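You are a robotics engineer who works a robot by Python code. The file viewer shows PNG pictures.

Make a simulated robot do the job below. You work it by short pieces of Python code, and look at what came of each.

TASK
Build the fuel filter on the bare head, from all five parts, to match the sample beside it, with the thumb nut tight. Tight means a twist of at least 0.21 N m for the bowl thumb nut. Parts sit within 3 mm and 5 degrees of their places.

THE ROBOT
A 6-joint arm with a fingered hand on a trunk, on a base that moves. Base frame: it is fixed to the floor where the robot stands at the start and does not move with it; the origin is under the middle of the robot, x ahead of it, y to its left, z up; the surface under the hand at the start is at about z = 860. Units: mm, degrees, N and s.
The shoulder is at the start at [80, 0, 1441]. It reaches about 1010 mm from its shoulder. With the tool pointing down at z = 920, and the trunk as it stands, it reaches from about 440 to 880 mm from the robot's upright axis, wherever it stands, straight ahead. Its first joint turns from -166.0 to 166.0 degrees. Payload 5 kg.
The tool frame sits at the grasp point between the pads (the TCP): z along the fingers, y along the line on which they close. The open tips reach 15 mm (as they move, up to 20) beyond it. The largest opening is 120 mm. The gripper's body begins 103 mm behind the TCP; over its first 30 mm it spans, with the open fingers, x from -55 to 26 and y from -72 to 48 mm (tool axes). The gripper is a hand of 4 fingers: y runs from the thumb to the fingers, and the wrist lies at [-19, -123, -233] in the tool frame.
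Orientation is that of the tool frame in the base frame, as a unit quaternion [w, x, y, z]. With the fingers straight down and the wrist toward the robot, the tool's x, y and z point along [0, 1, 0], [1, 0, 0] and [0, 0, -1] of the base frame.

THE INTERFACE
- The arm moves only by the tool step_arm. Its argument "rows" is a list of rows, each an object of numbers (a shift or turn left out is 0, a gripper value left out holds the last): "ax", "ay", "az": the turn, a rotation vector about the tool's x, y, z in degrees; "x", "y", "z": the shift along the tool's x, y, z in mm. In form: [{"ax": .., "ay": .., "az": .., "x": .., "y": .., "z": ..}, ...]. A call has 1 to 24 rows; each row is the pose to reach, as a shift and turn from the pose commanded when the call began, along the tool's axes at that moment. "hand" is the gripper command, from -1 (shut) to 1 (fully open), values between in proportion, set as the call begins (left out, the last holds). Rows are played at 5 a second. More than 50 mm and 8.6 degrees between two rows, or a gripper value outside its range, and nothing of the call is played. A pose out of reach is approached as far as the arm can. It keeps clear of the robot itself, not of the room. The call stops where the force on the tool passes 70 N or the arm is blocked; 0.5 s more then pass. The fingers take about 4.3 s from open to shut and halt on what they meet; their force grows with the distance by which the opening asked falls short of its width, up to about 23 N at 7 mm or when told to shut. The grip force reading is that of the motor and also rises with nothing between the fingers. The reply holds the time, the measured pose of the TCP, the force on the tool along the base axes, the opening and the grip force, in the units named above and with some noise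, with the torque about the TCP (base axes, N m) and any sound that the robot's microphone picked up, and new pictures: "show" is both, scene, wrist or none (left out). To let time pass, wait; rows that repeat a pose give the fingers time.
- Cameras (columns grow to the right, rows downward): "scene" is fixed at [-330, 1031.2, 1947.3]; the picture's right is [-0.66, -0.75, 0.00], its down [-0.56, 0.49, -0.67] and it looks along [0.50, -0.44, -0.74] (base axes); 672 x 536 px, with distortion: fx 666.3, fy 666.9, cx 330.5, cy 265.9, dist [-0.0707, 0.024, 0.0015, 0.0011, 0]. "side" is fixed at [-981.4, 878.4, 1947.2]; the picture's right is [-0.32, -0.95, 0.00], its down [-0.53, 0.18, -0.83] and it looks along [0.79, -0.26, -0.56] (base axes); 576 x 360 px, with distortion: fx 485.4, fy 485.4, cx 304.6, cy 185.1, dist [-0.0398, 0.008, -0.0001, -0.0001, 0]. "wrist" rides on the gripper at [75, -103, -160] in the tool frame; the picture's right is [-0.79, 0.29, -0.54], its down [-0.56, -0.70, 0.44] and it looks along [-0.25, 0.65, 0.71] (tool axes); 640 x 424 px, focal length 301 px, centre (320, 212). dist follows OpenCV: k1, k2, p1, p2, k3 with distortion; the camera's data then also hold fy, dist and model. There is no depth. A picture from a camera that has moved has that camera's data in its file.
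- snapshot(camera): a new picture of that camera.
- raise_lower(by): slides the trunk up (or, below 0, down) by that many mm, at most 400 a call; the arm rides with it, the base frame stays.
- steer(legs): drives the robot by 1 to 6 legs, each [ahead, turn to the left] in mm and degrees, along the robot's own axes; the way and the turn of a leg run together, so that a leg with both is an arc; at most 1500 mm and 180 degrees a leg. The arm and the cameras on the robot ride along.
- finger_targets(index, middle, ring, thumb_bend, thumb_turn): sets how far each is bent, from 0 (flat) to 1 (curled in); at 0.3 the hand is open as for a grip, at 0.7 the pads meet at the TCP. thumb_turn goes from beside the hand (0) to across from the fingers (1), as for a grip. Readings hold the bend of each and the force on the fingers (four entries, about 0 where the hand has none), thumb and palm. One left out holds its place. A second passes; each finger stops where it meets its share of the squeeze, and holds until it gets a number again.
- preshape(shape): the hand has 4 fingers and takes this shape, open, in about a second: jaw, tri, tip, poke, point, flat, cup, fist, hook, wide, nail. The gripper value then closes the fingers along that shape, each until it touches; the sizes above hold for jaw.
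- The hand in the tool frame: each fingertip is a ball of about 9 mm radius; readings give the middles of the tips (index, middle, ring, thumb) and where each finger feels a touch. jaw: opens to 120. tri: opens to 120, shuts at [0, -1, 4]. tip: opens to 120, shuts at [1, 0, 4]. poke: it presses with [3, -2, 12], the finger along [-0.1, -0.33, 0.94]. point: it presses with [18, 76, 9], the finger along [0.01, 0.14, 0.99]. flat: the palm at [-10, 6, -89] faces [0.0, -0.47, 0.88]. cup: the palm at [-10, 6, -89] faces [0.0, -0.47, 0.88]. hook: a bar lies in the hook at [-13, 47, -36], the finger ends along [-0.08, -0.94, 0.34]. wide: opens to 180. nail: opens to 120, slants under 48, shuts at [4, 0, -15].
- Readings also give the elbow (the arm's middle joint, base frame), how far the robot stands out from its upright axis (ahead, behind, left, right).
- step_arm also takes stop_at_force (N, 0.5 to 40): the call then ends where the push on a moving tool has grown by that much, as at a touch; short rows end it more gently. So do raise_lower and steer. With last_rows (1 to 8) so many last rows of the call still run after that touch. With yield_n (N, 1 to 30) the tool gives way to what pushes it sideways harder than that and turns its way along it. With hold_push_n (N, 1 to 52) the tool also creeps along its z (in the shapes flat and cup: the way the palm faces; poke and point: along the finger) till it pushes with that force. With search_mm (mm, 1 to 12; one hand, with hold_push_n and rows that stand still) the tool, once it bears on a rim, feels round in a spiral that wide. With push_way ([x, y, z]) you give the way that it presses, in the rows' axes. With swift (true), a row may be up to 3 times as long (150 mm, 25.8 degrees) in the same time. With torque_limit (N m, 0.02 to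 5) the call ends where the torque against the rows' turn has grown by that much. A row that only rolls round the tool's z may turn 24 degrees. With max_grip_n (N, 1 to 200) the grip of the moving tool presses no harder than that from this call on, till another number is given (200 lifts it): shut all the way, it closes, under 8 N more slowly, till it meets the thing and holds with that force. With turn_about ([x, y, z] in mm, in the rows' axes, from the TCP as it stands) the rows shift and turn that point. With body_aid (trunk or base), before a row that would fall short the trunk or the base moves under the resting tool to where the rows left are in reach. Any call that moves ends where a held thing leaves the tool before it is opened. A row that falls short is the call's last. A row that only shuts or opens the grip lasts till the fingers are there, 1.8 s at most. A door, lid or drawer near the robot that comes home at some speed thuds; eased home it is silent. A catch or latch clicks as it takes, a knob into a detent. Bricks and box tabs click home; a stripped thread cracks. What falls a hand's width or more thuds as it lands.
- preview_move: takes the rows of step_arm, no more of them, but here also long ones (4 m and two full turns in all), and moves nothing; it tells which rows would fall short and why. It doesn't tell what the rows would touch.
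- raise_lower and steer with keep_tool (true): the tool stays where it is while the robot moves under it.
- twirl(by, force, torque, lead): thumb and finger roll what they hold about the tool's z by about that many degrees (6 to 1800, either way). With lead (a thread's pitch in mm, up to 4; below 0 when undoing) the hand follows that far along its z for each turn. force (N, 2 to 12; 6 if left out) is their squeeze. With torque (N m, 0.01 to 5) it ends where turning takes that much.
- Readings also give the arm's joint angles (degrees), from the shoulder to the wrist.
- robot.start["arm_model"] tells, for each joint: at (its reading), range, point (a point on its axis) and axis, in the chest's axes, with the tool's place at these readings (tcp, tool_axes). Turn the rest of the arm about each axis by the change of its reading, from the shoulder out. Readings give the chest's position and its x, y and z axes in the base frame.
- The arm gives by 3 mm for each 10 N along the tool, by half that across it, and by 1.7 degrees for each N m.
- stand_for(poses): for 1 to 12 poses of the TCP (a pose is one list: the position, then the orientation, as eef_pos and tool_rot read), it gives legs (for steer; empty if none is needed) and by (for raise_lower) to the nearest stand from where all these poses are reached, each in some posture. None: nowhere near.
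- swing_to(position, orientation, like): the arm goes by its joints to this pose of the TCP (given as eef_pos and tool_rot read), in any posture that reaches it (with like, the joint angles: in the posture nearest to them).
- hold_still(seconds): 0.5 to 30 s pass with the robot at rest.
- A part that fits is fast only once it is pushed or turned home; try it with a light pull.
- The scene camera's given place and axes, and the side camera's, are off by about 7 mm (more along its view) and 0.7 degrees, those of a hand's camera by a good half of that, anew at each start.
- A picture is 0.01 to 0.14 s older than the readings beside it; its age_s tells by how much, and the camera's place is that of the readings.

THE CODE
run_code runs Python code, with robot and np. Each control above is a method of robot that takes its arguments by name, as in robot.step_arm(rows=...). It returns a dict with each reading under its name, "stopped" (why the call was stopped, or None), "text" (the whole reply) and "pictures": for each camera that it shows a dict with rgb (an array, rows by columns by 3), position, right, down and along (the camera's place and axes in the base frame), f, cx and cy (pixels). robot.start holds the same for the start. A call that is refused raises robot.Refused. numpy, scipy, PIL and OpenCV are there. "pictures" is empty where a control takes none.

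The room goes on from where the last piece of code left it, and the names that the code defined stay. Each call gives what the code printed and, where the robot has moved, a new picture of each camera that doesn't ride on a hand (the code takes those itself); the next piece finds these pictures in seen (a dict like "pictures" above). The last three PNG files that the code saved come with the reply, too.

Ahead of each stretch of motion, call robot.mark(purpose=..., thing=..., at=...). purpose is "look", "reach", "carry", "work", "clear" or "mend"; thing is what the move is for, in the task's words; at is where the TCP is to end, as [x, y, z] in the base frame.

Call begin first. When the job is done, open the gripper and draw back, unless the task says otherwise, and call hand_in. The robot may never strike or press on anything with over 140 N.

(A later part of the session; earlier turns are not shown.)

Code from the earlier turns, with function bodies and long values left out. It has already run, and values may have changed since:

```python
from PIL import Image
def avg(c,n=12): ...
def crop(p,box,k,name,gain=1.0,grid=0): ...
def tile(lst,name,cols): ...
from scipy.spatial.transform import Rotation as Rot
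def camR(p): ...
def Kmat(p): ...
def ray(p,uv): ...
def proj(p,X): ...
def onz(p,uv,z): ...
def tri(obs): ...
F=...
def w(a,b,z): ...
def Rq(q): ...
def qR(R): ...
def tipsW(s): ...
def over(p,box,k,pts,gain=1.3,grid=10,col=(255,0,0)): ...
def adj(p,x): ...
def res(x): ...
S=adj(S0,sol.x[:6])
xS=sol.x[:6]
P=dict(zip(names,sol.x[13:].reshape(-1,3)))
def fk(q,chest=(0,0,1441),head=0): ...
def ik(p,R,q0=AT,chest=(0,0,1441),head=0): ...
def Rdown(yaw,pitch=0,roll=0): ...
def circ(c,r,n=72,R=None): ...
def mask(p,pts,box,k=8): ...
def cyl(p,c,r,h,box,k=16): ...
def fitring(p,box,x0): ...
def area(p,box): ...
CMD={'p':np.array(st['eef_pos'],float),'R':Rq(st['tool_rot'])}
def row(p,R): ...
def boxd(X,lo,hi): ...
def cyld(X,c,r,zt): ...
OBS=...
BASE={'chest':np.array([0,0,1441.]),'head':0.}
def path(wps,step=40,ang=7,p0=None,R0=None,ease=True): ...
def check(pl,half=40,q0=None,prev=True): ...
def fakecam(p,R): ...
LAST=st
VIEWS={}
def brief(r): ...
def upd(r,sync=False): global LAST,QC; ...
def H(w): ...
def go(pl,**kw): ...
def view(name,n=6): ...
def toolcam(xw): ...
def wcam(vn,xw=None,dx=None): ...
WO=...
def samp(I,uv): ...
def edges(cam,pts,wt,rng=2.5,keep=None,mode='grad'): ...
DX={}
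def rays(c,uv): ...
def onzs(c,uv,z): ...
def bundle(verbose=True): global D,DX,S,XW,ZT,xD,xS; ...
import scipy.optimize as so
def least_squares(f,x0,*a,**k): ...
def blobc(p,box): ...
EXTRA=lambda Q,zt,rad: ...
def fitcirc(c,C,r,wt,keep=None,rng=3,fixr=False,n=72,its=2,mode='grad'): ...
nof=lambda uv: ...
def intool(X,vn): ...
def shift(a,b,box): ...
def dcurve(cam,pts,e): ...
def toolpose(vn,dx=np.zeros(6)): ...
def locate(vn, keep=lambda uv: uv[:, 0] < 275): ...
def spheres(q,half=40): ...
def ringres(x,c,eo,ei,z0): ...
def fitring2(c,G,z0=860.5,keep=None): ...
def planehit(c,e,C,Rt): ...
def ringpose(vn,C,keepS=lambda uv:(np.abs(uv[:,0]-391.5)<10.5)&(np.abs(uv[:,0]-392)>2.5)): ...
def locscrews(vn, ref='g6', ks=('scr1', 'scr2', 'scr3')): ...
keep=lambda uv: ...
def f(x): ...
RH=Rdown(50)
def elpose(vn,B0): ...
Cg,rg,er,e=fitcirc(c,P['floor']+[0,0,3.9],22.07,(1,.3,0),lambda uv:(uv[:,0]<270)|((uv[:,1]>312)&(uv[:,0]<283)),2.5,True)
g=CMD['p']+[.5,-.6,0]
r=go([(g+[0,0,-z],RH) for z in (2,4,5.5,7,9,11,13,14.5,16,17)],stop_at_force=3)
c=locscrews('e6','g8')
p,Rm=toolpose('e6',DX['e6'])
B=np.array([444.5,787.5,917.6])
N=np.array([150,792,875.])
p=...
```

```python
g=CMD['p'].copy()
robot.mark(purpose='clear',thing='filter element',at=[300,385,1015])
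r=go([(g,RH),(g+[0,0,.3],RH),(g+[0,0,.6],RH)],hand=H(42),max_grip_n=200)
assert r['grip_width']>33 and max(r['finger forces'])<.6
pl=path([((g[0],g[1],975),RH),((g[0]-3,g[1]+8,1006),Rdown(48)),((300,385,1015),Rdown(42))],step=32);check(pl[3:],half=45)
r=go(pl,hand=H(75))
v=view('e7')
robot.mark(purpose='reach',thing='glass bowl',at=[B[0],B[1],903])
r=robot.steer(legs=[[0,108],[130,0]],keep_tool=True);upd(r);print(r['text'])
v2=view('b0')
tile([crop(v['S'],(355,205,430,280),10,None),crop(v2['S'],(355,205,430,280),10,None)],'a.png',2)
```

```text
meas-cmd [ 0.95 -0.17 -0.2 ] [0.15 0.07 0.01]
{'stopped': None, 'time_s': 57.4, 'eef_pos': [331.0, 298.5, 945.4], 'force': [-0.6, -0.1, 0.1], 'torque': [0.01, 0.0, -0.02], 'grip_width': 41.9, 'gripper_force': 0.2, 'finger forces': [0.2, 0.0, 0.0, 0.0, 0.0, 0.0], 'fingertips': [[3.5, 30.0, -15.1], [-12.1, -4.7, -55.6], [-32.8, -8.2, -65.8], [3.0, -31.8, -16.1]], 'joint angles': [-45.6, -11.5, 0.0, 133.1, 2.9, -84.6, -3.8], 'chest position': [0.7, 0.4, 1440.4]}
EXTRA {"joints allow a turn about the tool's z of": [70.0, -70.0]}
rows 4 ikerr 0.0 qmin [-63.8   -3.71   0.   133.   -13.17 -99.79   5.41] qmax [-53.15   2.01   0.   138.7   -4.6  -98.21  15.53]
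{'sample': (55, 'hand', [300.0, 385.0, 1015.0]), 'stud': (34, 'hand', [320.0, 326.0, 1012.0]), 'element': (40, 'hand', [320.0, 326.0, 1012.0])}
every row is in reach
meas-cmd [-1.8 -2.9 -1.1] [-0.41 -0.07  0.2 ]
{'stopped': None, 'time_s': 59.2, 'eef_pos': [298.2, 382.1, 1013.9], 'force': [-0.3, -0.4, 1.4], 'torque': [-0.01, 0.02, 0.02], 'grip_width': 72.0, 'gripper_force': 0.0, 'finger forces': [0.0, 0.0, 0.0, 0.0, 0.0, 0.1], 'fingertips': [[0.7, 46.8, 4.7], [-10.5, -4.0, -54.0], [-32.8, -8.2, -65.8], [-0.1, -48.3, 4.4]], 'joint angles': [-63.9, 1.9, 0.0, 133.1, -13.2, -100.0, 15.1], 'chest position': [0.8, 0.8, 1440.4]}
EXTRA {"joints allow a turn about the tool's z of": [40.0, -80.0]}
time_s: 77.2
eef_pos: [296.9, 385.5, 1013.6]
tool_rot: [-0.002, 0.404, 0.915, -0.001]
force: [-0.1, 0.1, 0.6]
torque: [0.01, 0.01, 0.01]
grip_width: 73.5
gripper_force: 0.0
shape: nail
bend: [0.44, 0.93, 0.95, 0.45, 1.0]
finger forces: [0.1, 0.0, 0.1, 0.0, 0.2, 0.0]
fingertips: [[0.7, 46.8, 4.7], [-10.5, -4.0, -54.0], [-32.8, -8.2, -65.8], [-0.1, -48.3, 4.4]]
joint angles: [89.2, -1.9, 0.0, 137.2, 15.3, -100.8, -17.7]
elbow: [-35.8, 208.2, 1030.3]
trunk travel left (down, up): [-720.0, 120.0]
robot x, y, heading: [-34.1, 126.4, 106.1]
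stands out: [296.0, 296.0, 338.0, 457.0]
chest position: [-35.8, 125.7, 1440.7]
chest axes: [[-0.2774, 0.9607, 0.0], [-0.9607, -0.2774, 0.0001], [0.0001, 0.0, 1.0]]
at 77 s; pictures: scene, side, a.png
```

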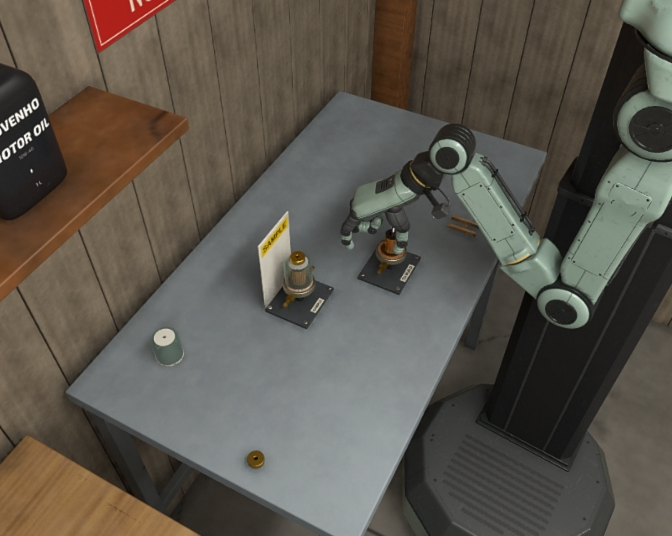

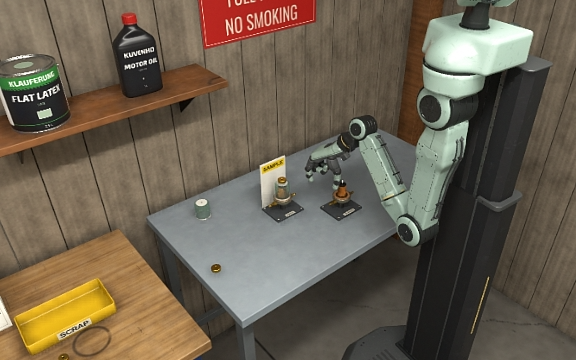

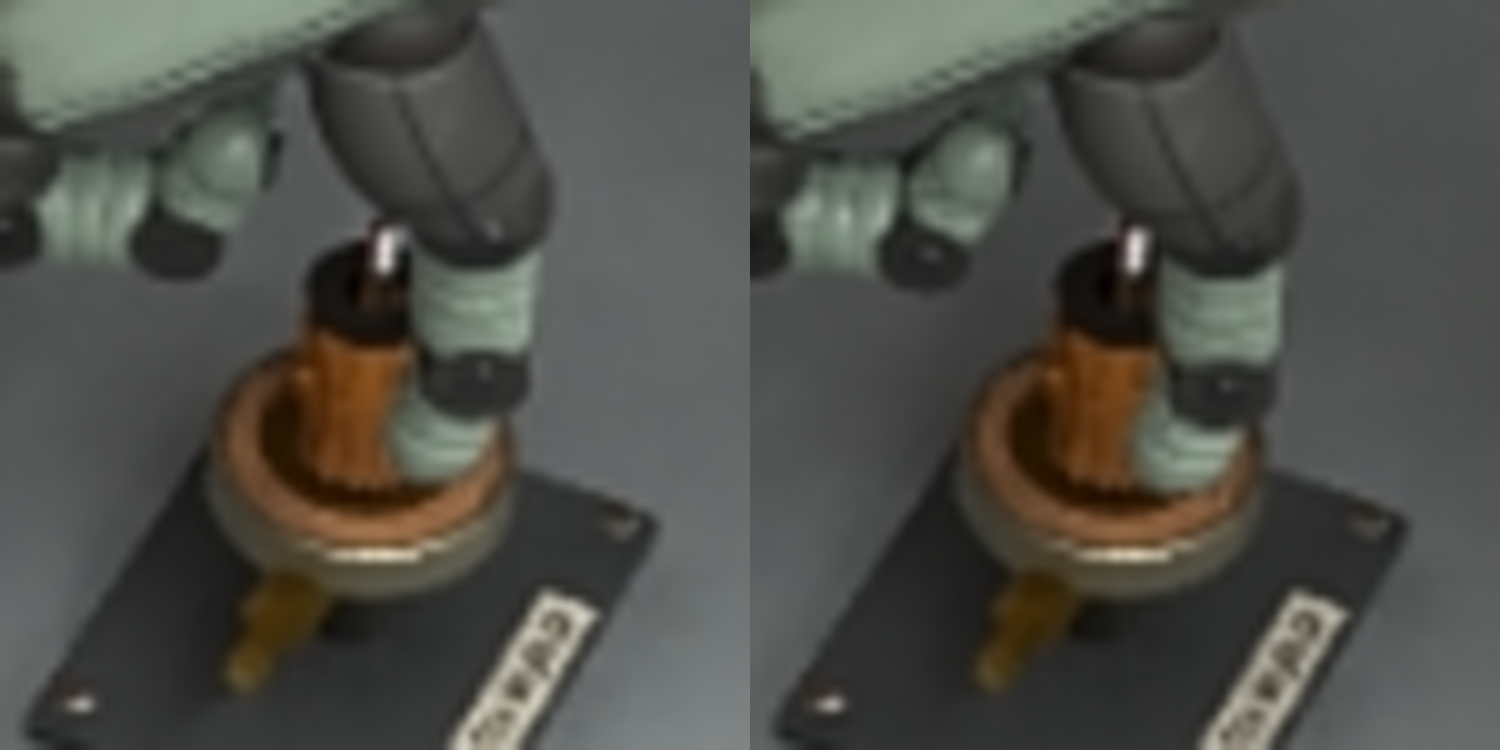

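```python
print(Rot.from_matrix(toolpose('b0')[1]@Rdown(42).T).as_rotvec(degrees=True),Rot.from_matrix(toolpose('e7')[1]@Rdown(42).T).as_rotvec(degrees=True),toolpose('b0')[0],toolpose('e7')[0])
CMD['p']=np.array([298.,386,1014.5]);CMD['R']=Rdown(42.2)
print(robot.preview_move(rows=[{'x':0}])['text'],CMD['p']+np.array(LAST['fingertips'])@CMD['R'].T)
RB=Rdown(52)
pl=path([((252,470,1015),Rdown(44)),((258,610,1005),Rdown(48)),((360,745,985),RB),((B[0]-8,B[1]-5,962),RB),((B[0],B[1],938),RB)]);check(pl,half=52)
c=wcam('b0');tile([over(c,(0,0,640,424),2,np.vstack([B,N,P['samplenut'],P['scr5'],P['scr1'],P['scr2']]),grid=50)],'a.png',1)
```

```text
[-0.03  0.19  0.35] [-0.38 -0.13  0.25] [ 297.71  384.96 1014.01] [ 299.29  382.93 1014.52]
every row is in reach
fingertips at the last pose, as now bent (base frame): [[333.0, 417.0, 1008.0], [303.0, 374.0, 1068.0], [314.0, 355.0, 1079.0], [262.0, 353.0, 1010.0]] [[ 332.2   417.96 1009.8 ]
 [ 302.09  375.53 1068.5 ]
 [ 313.96  356.19 1080.3 ]
 [ 262.29  353.48 1010.1 ]]
rows 16 ikerr 0.0 qmin [  53.55   -3.65    0.     53.12   -2.06 -100.28  -15.27] qmax [ 85.27  43.34   0.   139.29  13.07 -59.61   2.67]
{'wall': (68, 'hand', [444.0, 788.0, 938.0]), 'sample': (45, 'hand', [285.0, 401.0, 1015.0]), 'bowl': (27, 'hand', [444.0, 788.0, 938.0])}
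every row is in reach
at 77 s; pictures: scene, side, a.png
```

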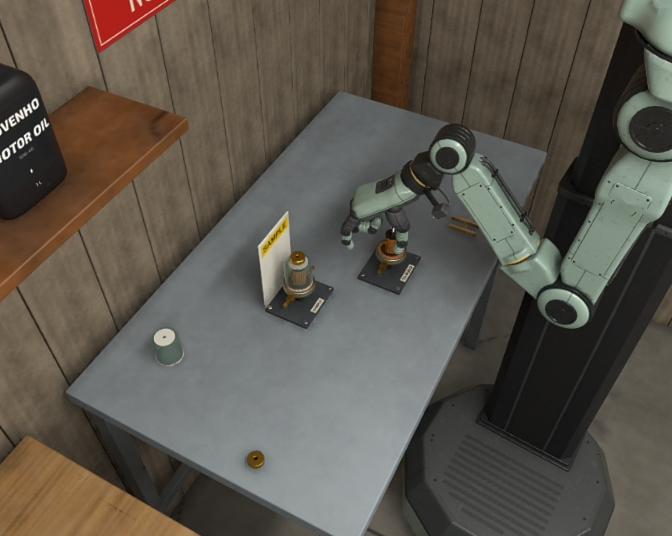

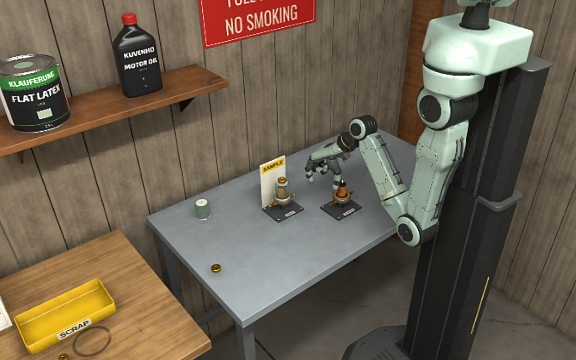

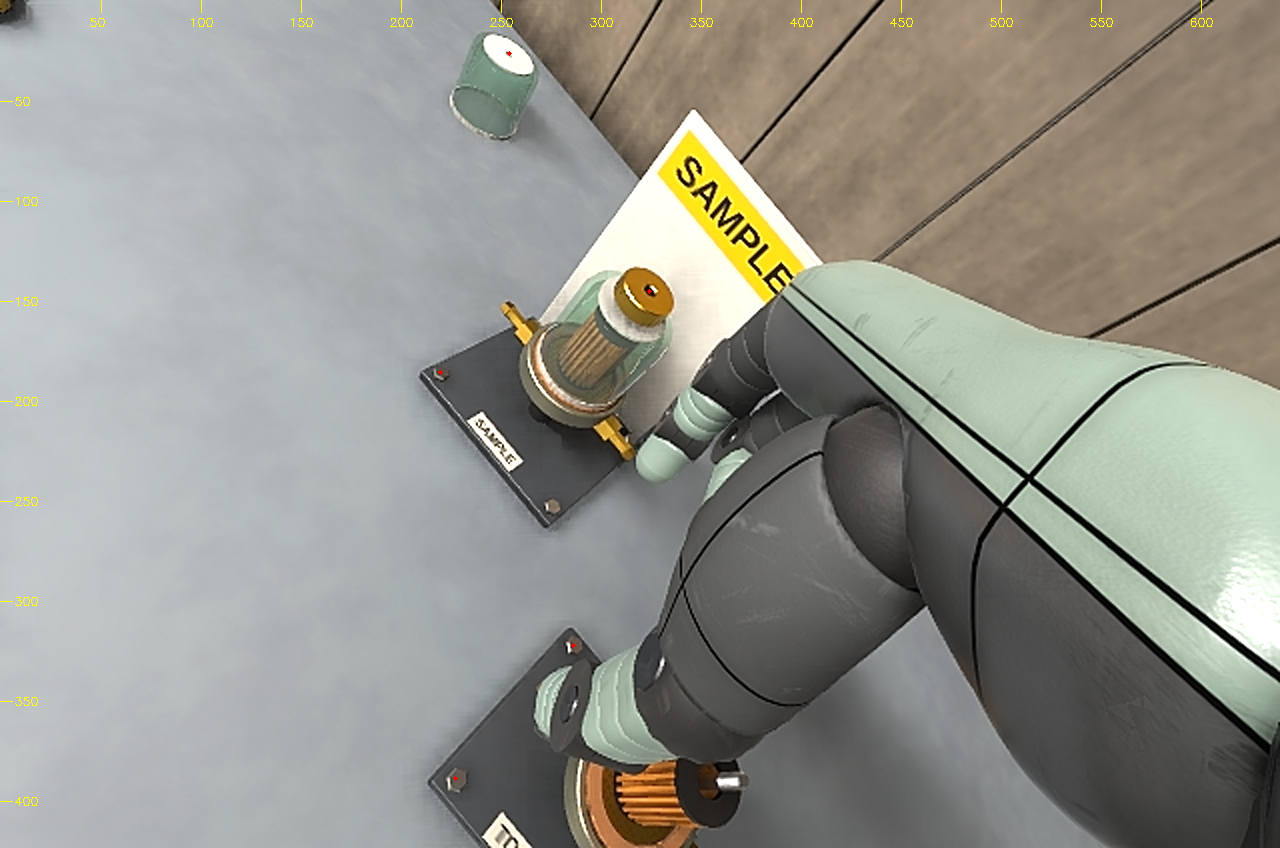

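```python
r=robot.preshape(shape='tip');upd(r);brief(r)
r=go(pl,hand=H(70))
v=view('b1');c=wcam('b1')
pts=np.vstack([tipsW(LAST),circ(B,20.5,36),circ(B,3.5,12),circ([B[0],B[1],861],28,36)])
tile([over(c,(215,205,365,370),6,pts,grid=10),over(adj(v['S'],xS),(115,285,215,375),9,pts[:40])],'a.png',2)
```

```text
{'stopped': None, 'time_s': 78.1, 'eef_pos': [297.0, 385.4, 1013.7], 'force': [0.0, -0.7, 0.1], 'torque': [0.0, 0.03, 0.01], 'grip_width': 112.3, 'gripper_force': 0.1, 'finger forces': [0.0, 0.0, 0.1, 0.1, 0.1, 0.0], 'fingertips': [[0.8, 67.1, 4.3], [-10.5, -4.0, -54.0], [-32.8, -8.2, -65.8], [-0.4, -69.8, 2.1]], 'joint angles': [89.1, -1.9, 0.0, 137.2, 15.2, -100.8, -17.7], 'chest position': [-35.8, 125.5, 1440.7]}
meas-cmd [-0.3 -0.2 -1.9] [-0.03  0.25  0.19]
{'stopped': None, 'time_s': 81.8, 'eef_pos': [444.2, 787.3, 936.1], 'force': [0.4, 0.6, -0.3], 'torque': [0.0, -0.03, -0.01], 'grip_width': 68.9, 'gripper_force': 0.1, 'finger forces': [0.0, 0.1, 0.1, 0.0, 0.0, 0.0], 'fingertips': [[-0.7, 44.2, 5.1], [-10.5, -4.0, -54.0], [-32.9, -8.5, -65.6], [-0.2, -44.9, 2.4]], 'joint angles': [59.1, 43.2, 0.0, 53.2, 3.6, -59.8, -5.9], 'chest position': [-35.3, 125.7, 1440.7]}
EXTRA {"joints allow a turn about the tool's z of": [60.0, -40.0]}
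at 82 s; pictures: scene, side, a.png
```

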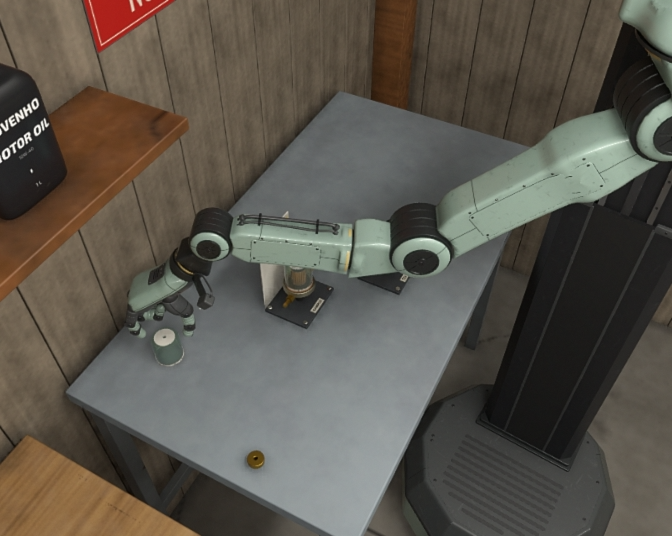

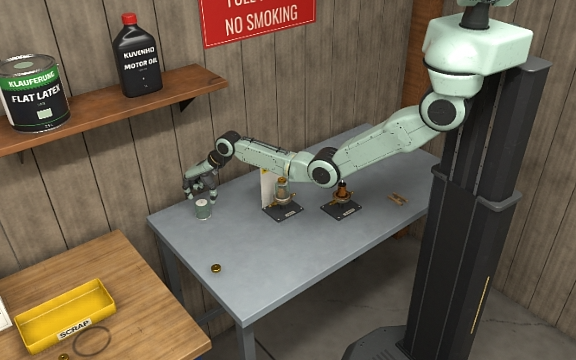

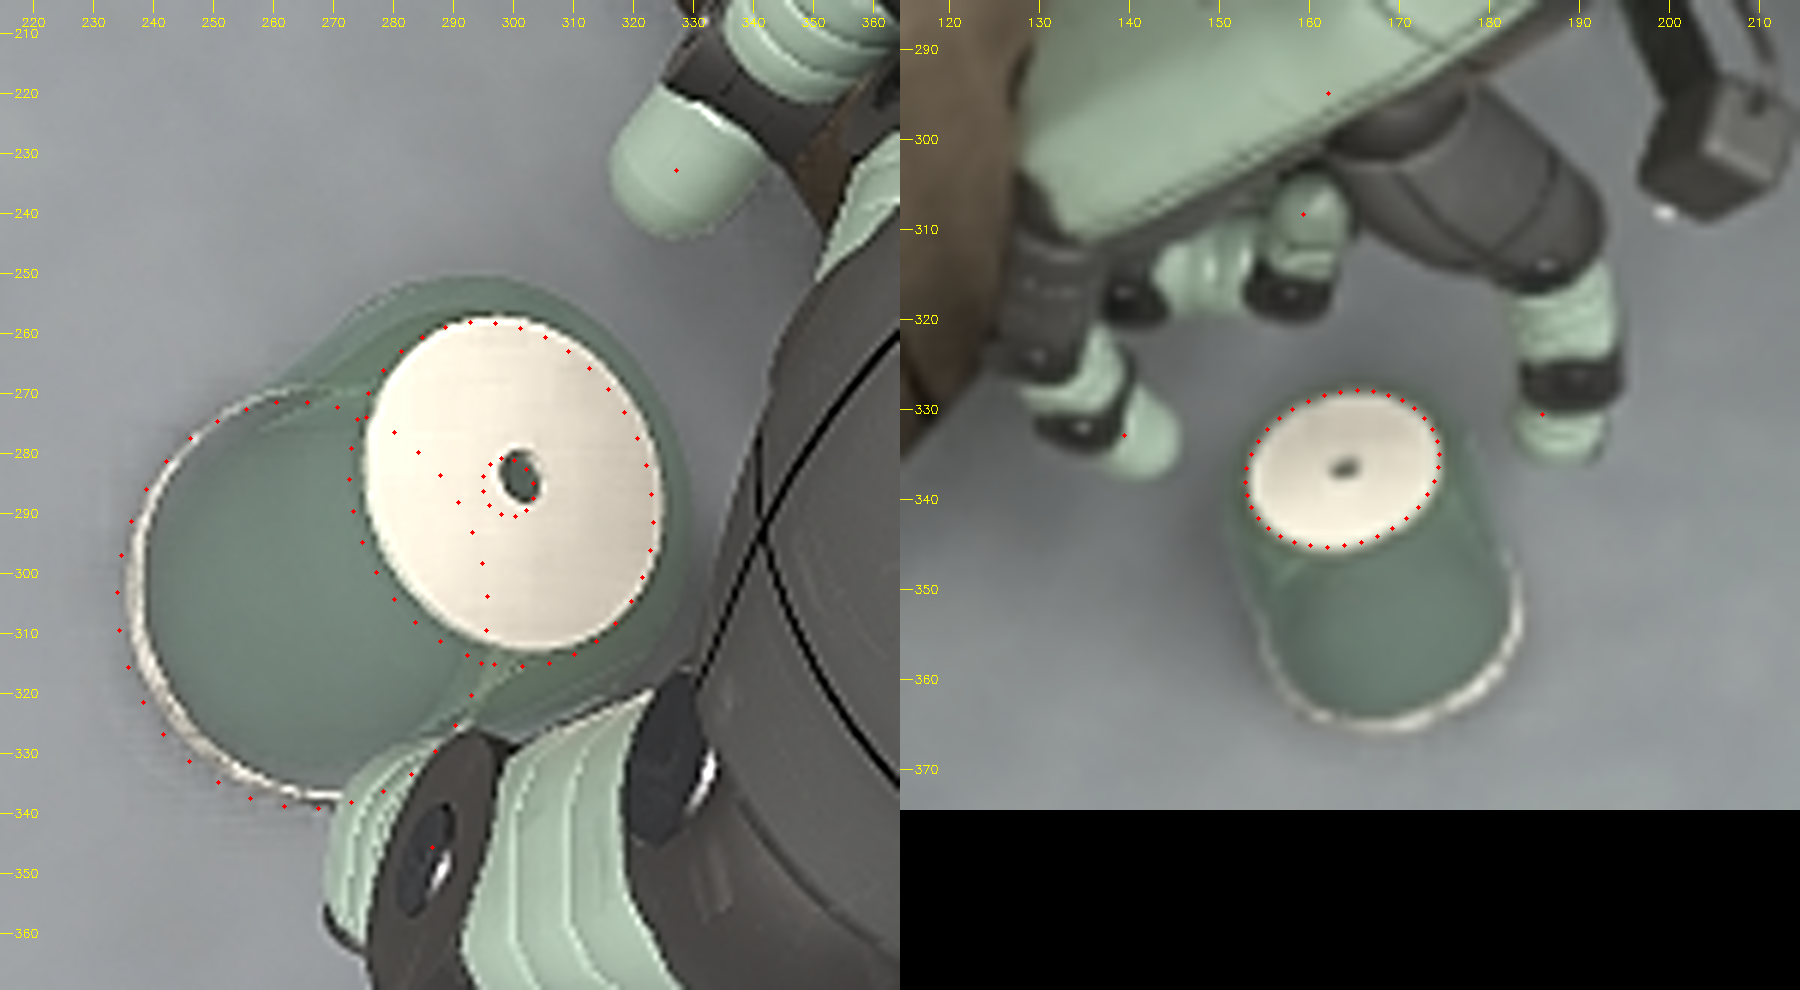

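```python
v=view('b1');c=wcam('b1')
Bt,BR,er,e=fitcirc(c,B,20.2,(-1,0,-.3),None,4);print(Bt,BR,er)
Bh,hr,er,e=fitcirc(c,Bt,3.3,(1,1,1),None,2,n=24);print(Bh,hr,er)
print(tri([(c,proj(c,Bt)[0]),(S,F['bowltop'][0]),(wcam('v2'),WO['v2']['bowltop'])]))
d=intool(Bt,'b1');print(d)
g=CMD['p']+RB@(d-[-.2,-.3,-15]);print(g)
assert np.linalg.norm(g[:2]-CMD['p'][:2])<6
p0=CMD['p'].copy()
r=go([(p0+(g-p0)*np.array([a,a,b]),RB) for a,b in ((.6,.2),(1,.5),(1,.78),(1,.94),(1,1))],hand=H(64))
v=view('b2');c=wcam('b2')
Bt2,_,er,e=fitcirc(c,Bt,BR,(-1,0,-.3),lambda uv:(uv[:,0]<332)|(uv[:,1]<255),4,True);d=intool(Bt2,'b2');print(Bt2,er,d)
if np.abs(d[:2]).max()<2.5 and max(r['finger forces'])<.6:
    g=CMD['p']+RB@np.array([d[0]+.2,0,0])
    r=go([(g,RB)]*4,hand=-1,max_grip_n=12)
    v=view('b3');c=wcam('b3')
pts=np.vstack([tipsW(LAST),circ(Bt2,BR,36),circ(Bt2,3.4,12),circ([Bt2[0],Bt2[1],861],28,36)])
tile([over(c,(225,205,375,360),6,pts,grid=10),over(adj(v['S'],xS),(115,285,215,375),9,pts[:40])],'a.png',2)
```

```text
[446.55 788.34 917.6 ] 20.241619167241172 0.14551390658887442
[446.45 788.39 917.6 ] 2.8949200054578164 0.22964153538244658
(array([444.93, 787.77, 917.58]), [array([-1.74,  1.09]), array([-0.54, -0.3 ]), array([0.34, 0.01])])
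[-1.06  2.48 18.76]
[446.89 789.16 904.24]
meas-cmd [-0.49  0.34 -1.04] [-0.03  0.25  0.08]
{'stopped': None, 'time_s': 83.1, 'eef_pos': [446.4, 789.5, 903.2], 'force': [0.6, -0.1, 0.0], 'torque': [-0.01, 0.02, 0.01], 'grip_width': 63.0, 'gripper_force': 0.0, 'finger forces': [0.0, 0.0, 0.1, 0.0, 0.0, 0.0], 'fingertips': [[0.2, 41.1, 4.9], [-10.5, -4.0, -54.0], [-32.9, -8.5, -65.6], [0.0, -42.3, 2.9]], 'joint angles': [59.1, 44.5, 0.0, 45.3, 3.9, -53.0, -6.4], 'chest position': [-35.6, 125.6, 1440.7]}
EXTRA {"joints allow a turn about the tool's z of": [50.0, -30.0]}
[446.18 788.44 917.6 ] 0.2552762806292641 [ -0.18  -1.21 -14.04]
meas-cmd [-0.48  0.53 -0.94] [-0.07  0.15  0.08]
{'stopped': None, 'time_s': 85.0, 'eef_pos': [446.4, 789.7, 903.3], 'force': [-0.5, 0.4, 1.2], 'torque': [0.01, -0.03, 0.02], 'grip_width': 49.3, 'gripper_force': 12.0, 'finger forces': [10.6, 0.0, 0.0, 0.0, 10.6, 0.1], 'fingertips': [[0.4, 34.9, 5.2], [-11.6, -3.8, -68.6], [-32.6, -6.7, -76.4], [0.3, -35.3, 2.8]], 'joint angles': [59.1, 44.5, 0.0, 45.2, 3.9, -53.0, -6.4], 'chest position': [-35.7, 125.6, 1440.7]}
EXTRA {'mean force': [-0.23, 0.09, 0.31], 'touch': [[0.9, 27.7, 4.6], None, None, [-1.8, -27.7, 3.3]], "joints allow a turn about the tool's z of": [50.0, -30.0]}
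at 85 s; pictures: scene, side, a.png
```

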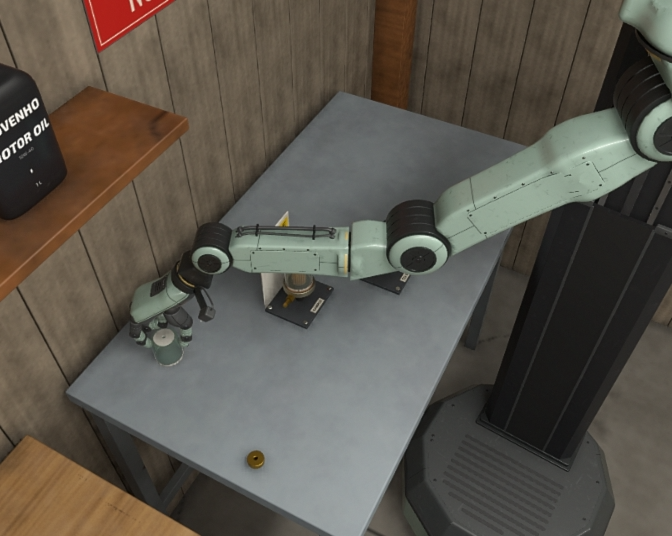

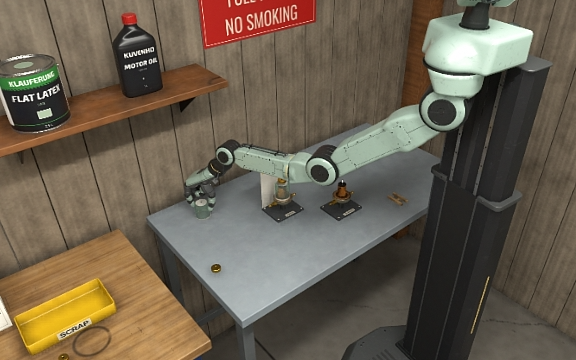

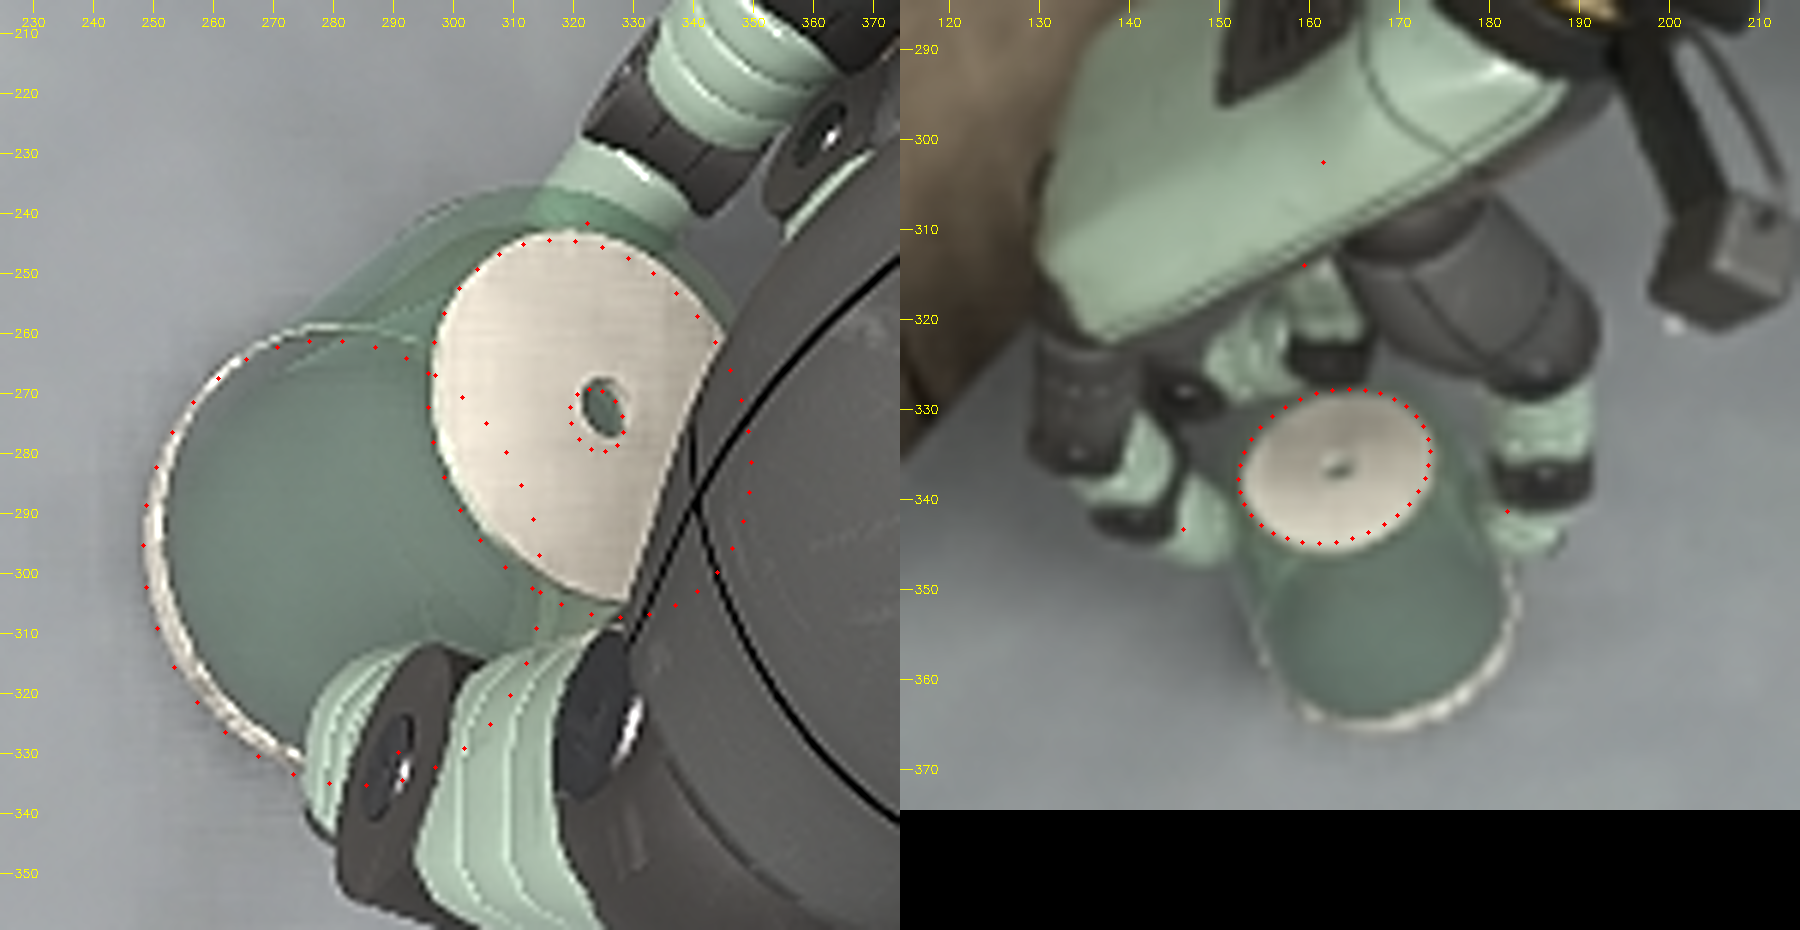

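```python
kb=lambda uv:((uv[:,0]<326)|(uv[:,1]<257))
Bt3,_,er,e=fitcirc(c,Bt2,BR,(-1,0,-.3),kb,4,True);offb=intool(Bt3,'b3');print(Bt3,er,offb)
RH=Rdown(34);p0=CMD['p'].copy()
tg=P['stud']+[1.,.5,0]-RH@np.array([offb[0],offb[1],0]);tg[2]=1038
robot.mark(purpose='carry',thing='glass bowl',at=[tg[0],tg[1],966])
pl=[(p0+[0,0,z],RB) for z in (4,)]+path([(p0+[-8,-5,42],RB),((360,742,985),RB),((262,612,1015),Rdown(47)),((248,470,1035),Rdown(41)),((285,345,1047),Rdown(36)),(tg+[-4,4,7],RH),(tg,RH)],p0=p0+[0,0,4],step=35);check(pl,half=38)
r=go(pl)
v=view('b4');DX['b4']=np.zeros(6);c=wcam('b4');p,Rm=toolpose('b4')
pts=np.vstack([tipsW(LAST),circ(p+Rm@offb,BR,36),circ(p+Rm@offb-[0,0,57],28,36),circ(P['floor']+[0,0,3.7],29,36),P['scr1'],P['scr2'],P['scr3'],P['stud']])
tile([over(c,(150,205,375,424),4,pts,grid=10),over(adj(v['S'],xS),(345,175,440,285),8,pts[:76])],'a.png',2)
```

```text
[447.32 789.6  917.6 ] 0.34352079524273904 [ -0.48   0.29 -13.98]
rows 22 ikerr 0.0 qmin [  53.94   -2.92    0.     46.21   -2.42 -108.1   -20.42] qmax [103.62  44.35   0.   145.35  19.16 -53.71   3.04]
{'wall': (69, 'hand', [447.0, 789.0, 908.0]), 'stud': (53, 'hand', [327.0, 300.0, 1038.0]), 'element': (64, 'hand', [327.0, 300.0, 1038.0]), 'bowl': (-2, 'hand', [447.0, 789.0, 908.0])}
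every row is in reach
meas-cmd [-0.12 -0.77 -1.2 ] [0.21 0.15 0.05]
{'stopped': None, 'time_s': 89.9, 'eef_pos': [326.8, 299.3, 1036.8], 'force': [-0.2, -0.4, 0.0], 'torque': [0.01, 0.02, 0.01], 'grip_width': 50.0, 'gripper_force': 12.5, 'finger forces': [11.3, 0.1, 0.1, 0.1, 11.3, 0.1], 'fingertips': [[0.8, 33.0, 5.4], [-10.6, -2.8, -69.3], [-33.7, -4.4, -78.1], [-1.3, -34.8, 2.8]], 'joint angles': [103.9, 1.2, 0.0, 138.8, 19.5, -106.6, -20.5], 'chest position': [-35.9, 125.5, 1440.7]}
EXTRA {'touch': [[1.2, 27.0, 4.6], None, None, [-1.2, -27.8, 2.2]], "joints allow a turn about the tool's z of": [60.0, -20.0]}
at 90 s; pictures: scene, side, a.png
```

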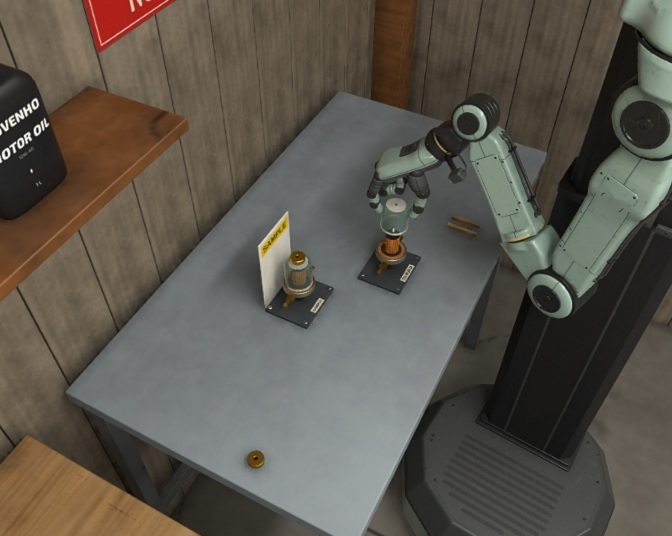

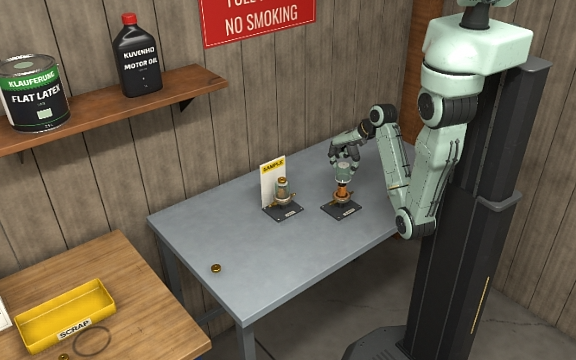

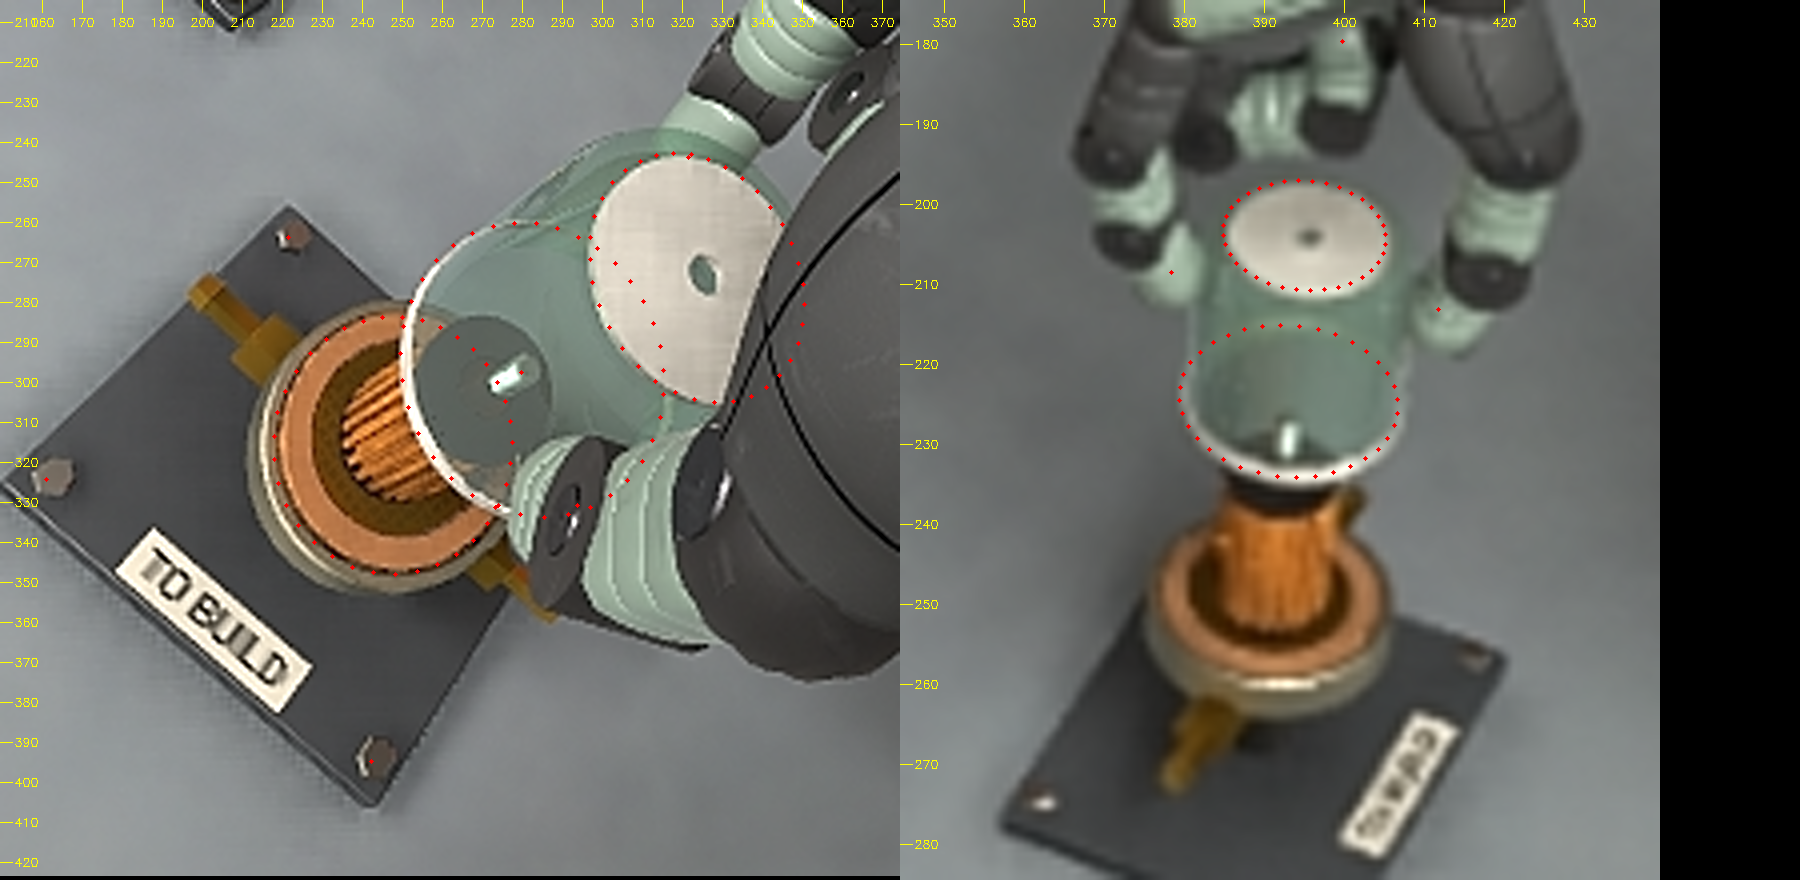

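```python
c=locscrews('b4','e4');p,Rm=toolpose('b4',DX['b4'])
Bt4,_,er,e=fitcirc(c,p+Rm@offb,BR,(-1,0,-.3),kb,3,True);print(Bt4-P['stud'],er,intool(Bt4,'b4'));offb=intool(Bt4,'b4')
dl=P['stud']-Bt4;assert np.abs(dl[:2]).max()<4
g=CMD['p']+[dl[0]*.8,dl[1]*.8,0];dz=dl[2]+6.5
r=go([(g+[0,0,dz*t],RH) for t in (.08,.22,.4,.58,.75,.88,.96,1)])
v=view('b5');DX['b5']=np.zeros(6);c=locscrews('b5','v7');p,Rm=toolpose('b5',DX['b5'])
def bowlpose(vn,C0):
    c=wcam(vn);Sv=adj(VIEWS[vn]['S'],xS);x=np.r_[C0,0,0]
    Cw,_,er,ew=fitcirc(c,C0,BR,(-1,0,-.3),kb,3,True)
    es=edges(Sv,circ(Cw,BR,60),(-1,0,-.3),2);Q=np.array([onz(Sv,u,Cw[2]) for u in es])[:,:2]
    s=so.least_squares(lambda x:np.linalg.norm(Q-x[:2],axis=1)-x[2],[Cw[0],Cw[1],BR],loss='cauchy',f_scale=.5);Cs=np.r_[s.x[:2],Cw[2]]
    X,e=tri([(c,proj(c,Cw)[0]),(Sv,proj(Sv,Cs)[0])])
    print('wrist',Cw-P['stud'],'scene',Cs-P['stud'],s.x[2],'tri',X-P['stud'],e,'in tool',intool(Cw,vn))
    pts=np.vstack([circ(Cw,BR,36),circ(Cw,3.2,12),circ(Cw-[0,0,57],28,36),circ(P['floor']+[0,0,3.7],29,36),P['scr1'],P['stud']])
    tile([over(c,(215,215,375,365),6,pts,grid=10),over(Sv,(355,195,430,280),10,pts[:36])],'a.png',2)
    return Cw
Cw=bowlpose('b5',p+Rm@offb)
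```

```text
scr1 0.964 [0.78 0.09]; scr2 0.904 [0.01 0.66]; scr3 0.917 [-0.79 -0.15]; tool-cmd [-2.08 -0.75 -0.86]
[-0.92 -0.91 63.35] 0.2571083793797335 [ -1.05   0.04 -13.99]
meas-cmd [-0.25 -0.49 -0.25] [ 0.11  0.2  -0.1 ]
{'stopped': None, 'time_s': 91.8, 'eef_pos': [327.4, 300.3, 980.9], 'force': [-0.7, -0.3, -0.3], 'torque': [0.03, 0.01, 0.0], 'grip_width': 49.0, 'gripper_force': 12.3, 'finger forces': [10.9, 0.0, 0.0, 0.0, 11.0, 0.0], 'fingertips': [[0.2, 34.0, 5.0], [-10.6, -2.8, -69.3], [-33.7, -4.4, -78.1], [0.3, -35.5, 3.2]], 'joint angles': [103.9, -4.6, 0.0, 133.2, 18.6, -95.8, -24.2], 'chest position': [-35.8, 125.5, 1440.7]}
EXTRA {'touch': [[0.5, 27.9, 4.3], None, None, [-1.8, -28.5, 3.2]], "joints allow a turn about the tool's z of": [80.0, -40.0]}
scr1 0.937 [0.18 0.06]; scr2 0.928 [-0.18 -0.08]; tool-cmd [-1.54 -1.42 -1.1 ]
wrist [ 0.15 -0.38  6.26] scene [ 0.82 -0.16  6.26] 20.416270235592744 tri [ 0.89 -0.43  5.72] [array([ 0.36, -0.16]), array([0.05, 0.11])] in tool [ -0.57   0.11 -13.98]
at 92 s; pictures: scene, side, a.png
```

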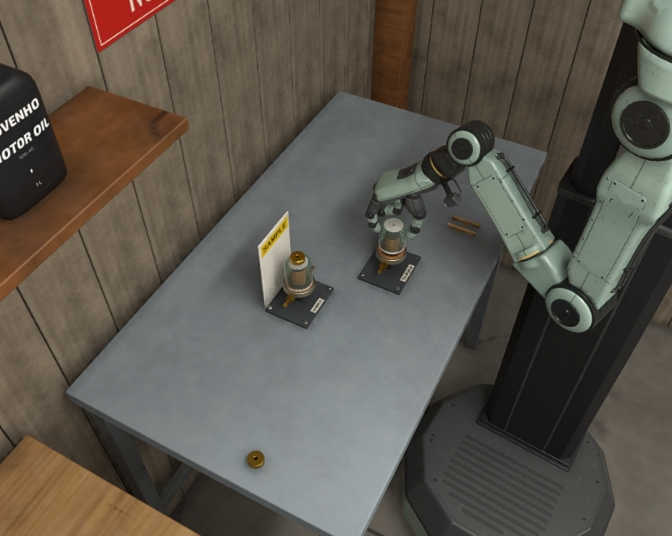

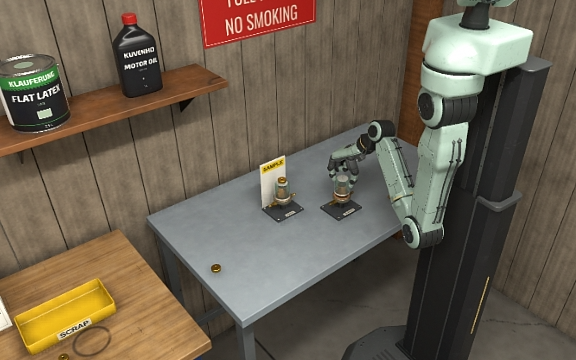

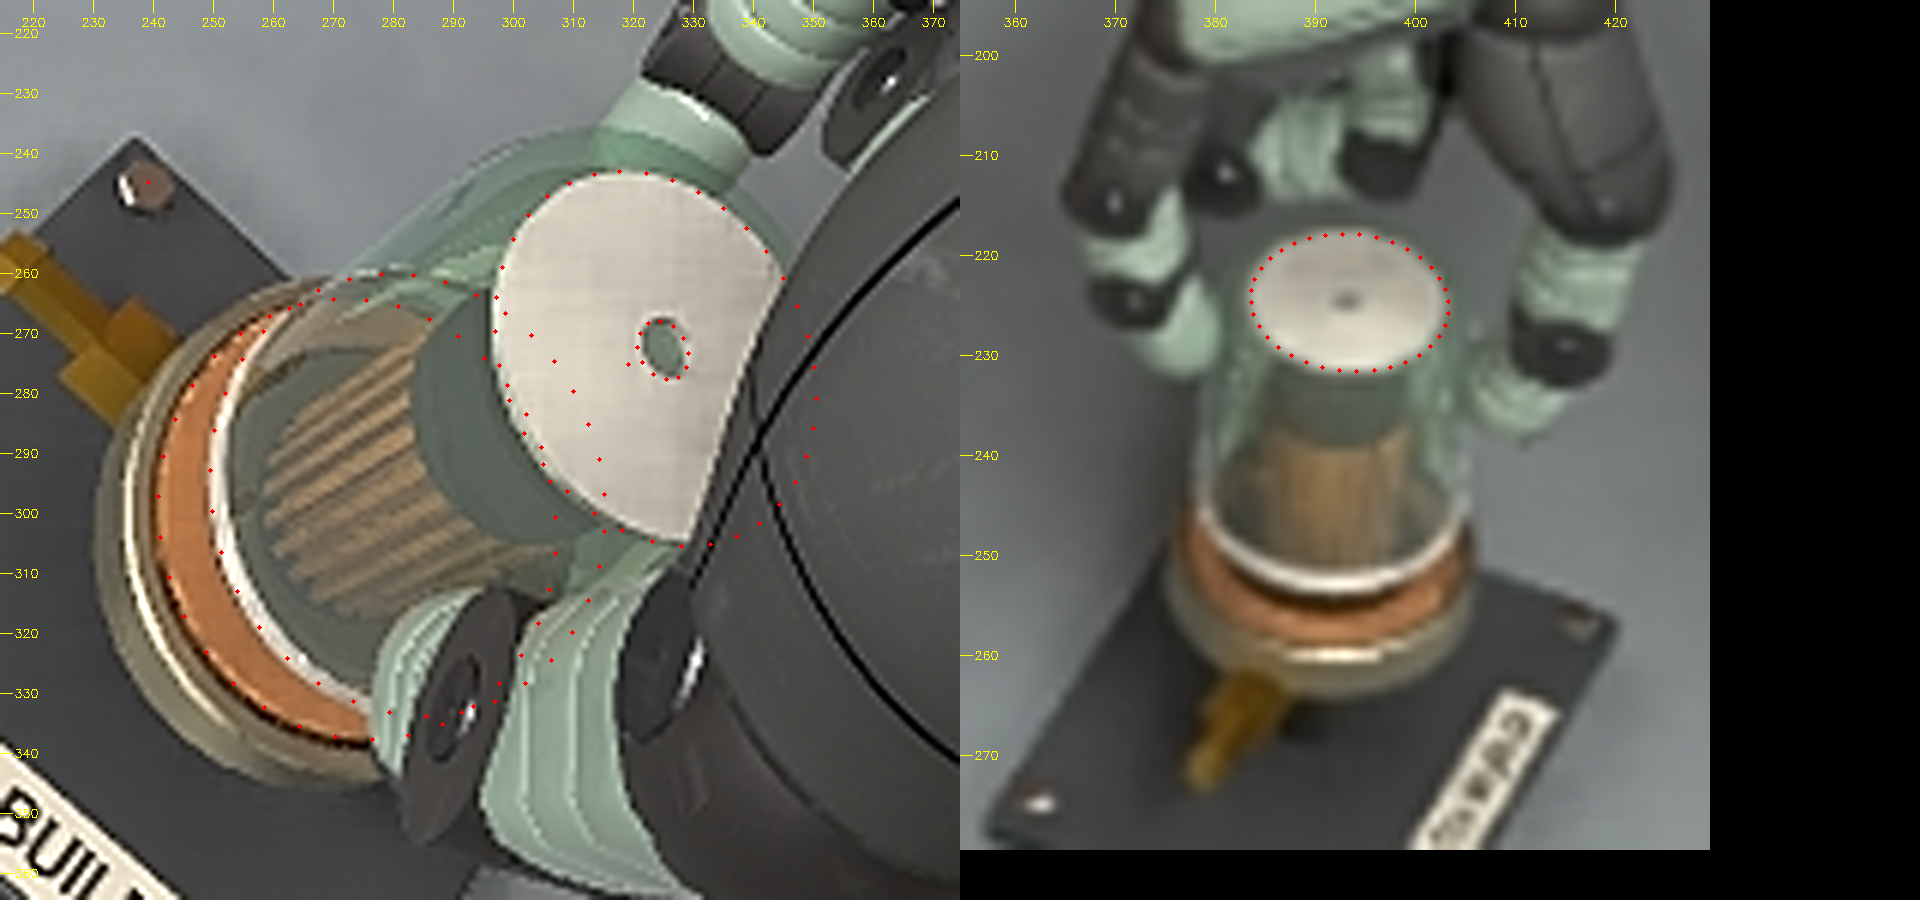

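```python
g=CMD['p']+[-.4,.3,0]
r=go([(g+[0,0,-z],RH) for z in (1.5,3,4.5,6,8,10,12,13.5,15,16.5)],stop_at_force=3)
if r['stopped']: CMD['p'][2]=r['eef_pos'][2]
v=view('b6');DX['b6']=np.zeros(6);c=locscrews('b6','b5');p,Rm=toolpose('b6',DX['b6'])
Cw=bowlpose('b6',p+Rm@offb)
```

```text
meas-cmd [-0.35 -0.89  3.35] [ 0.11  0.2  -0.1 ]
{'stopped': "stopped in row 9: the force on the tool changed by as much as was asked; the commanded pose now lies on the row's line, as far along as the tool got", 'time_s': 94.2, 'eef_pos': [326.9, 300.2, 968.0], 'force': [-0.2, 0.2, 0.4], 'torque': [0.01, -0.03, 0.0], 'grip_width': 49.0, 'gripper_force': 11.9, 'finger forces': [11.1, 0.1, 0.0, 0.0, 10.9, 0.0], 'fingertips': [[0.2, 34.0, 5.0], [-10.6, -2.8, -69.3], [-33.7, -4.4, -78.1], [1.7, -34.6, 3.1]], 'joint angles': [103.8, -5.8, 0.0, 131.9, 18.5, -93.4, -25.0], 'chest position': [-35.8, 125.5, 1440.6]}
EXTRA {'touch': [[1.0, 28.1, 5.1], None, None, [-1.2, -28.2, 2.6]], "joints allow a turn about the tool's z of": [80.0, -40.0], 'stopped in row 9': "the force on the tool changed by as much as was asked; the commanded pose now lies on the row's line, as far along as the tool got"}
scr1 0.974 [0.13 0.08]; scr2 0.981 [-0.05  0.04]; scr3 0.952 [-0.1  -0.13]; tool-cmd [-1.54 -1.49 -0.44]
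wrist [-0.35  0.16 -6.23] scene [-0.35  0.8  -6.23] 20.64551371275329 tri [ 0.26  0.15 -7.04] [array([-0.05,  0.02]), array([-0.01, -0.02])] in tool [ -0.25   0.22 -13.98]
at 94 s; pictures: scene, side, a.png
```

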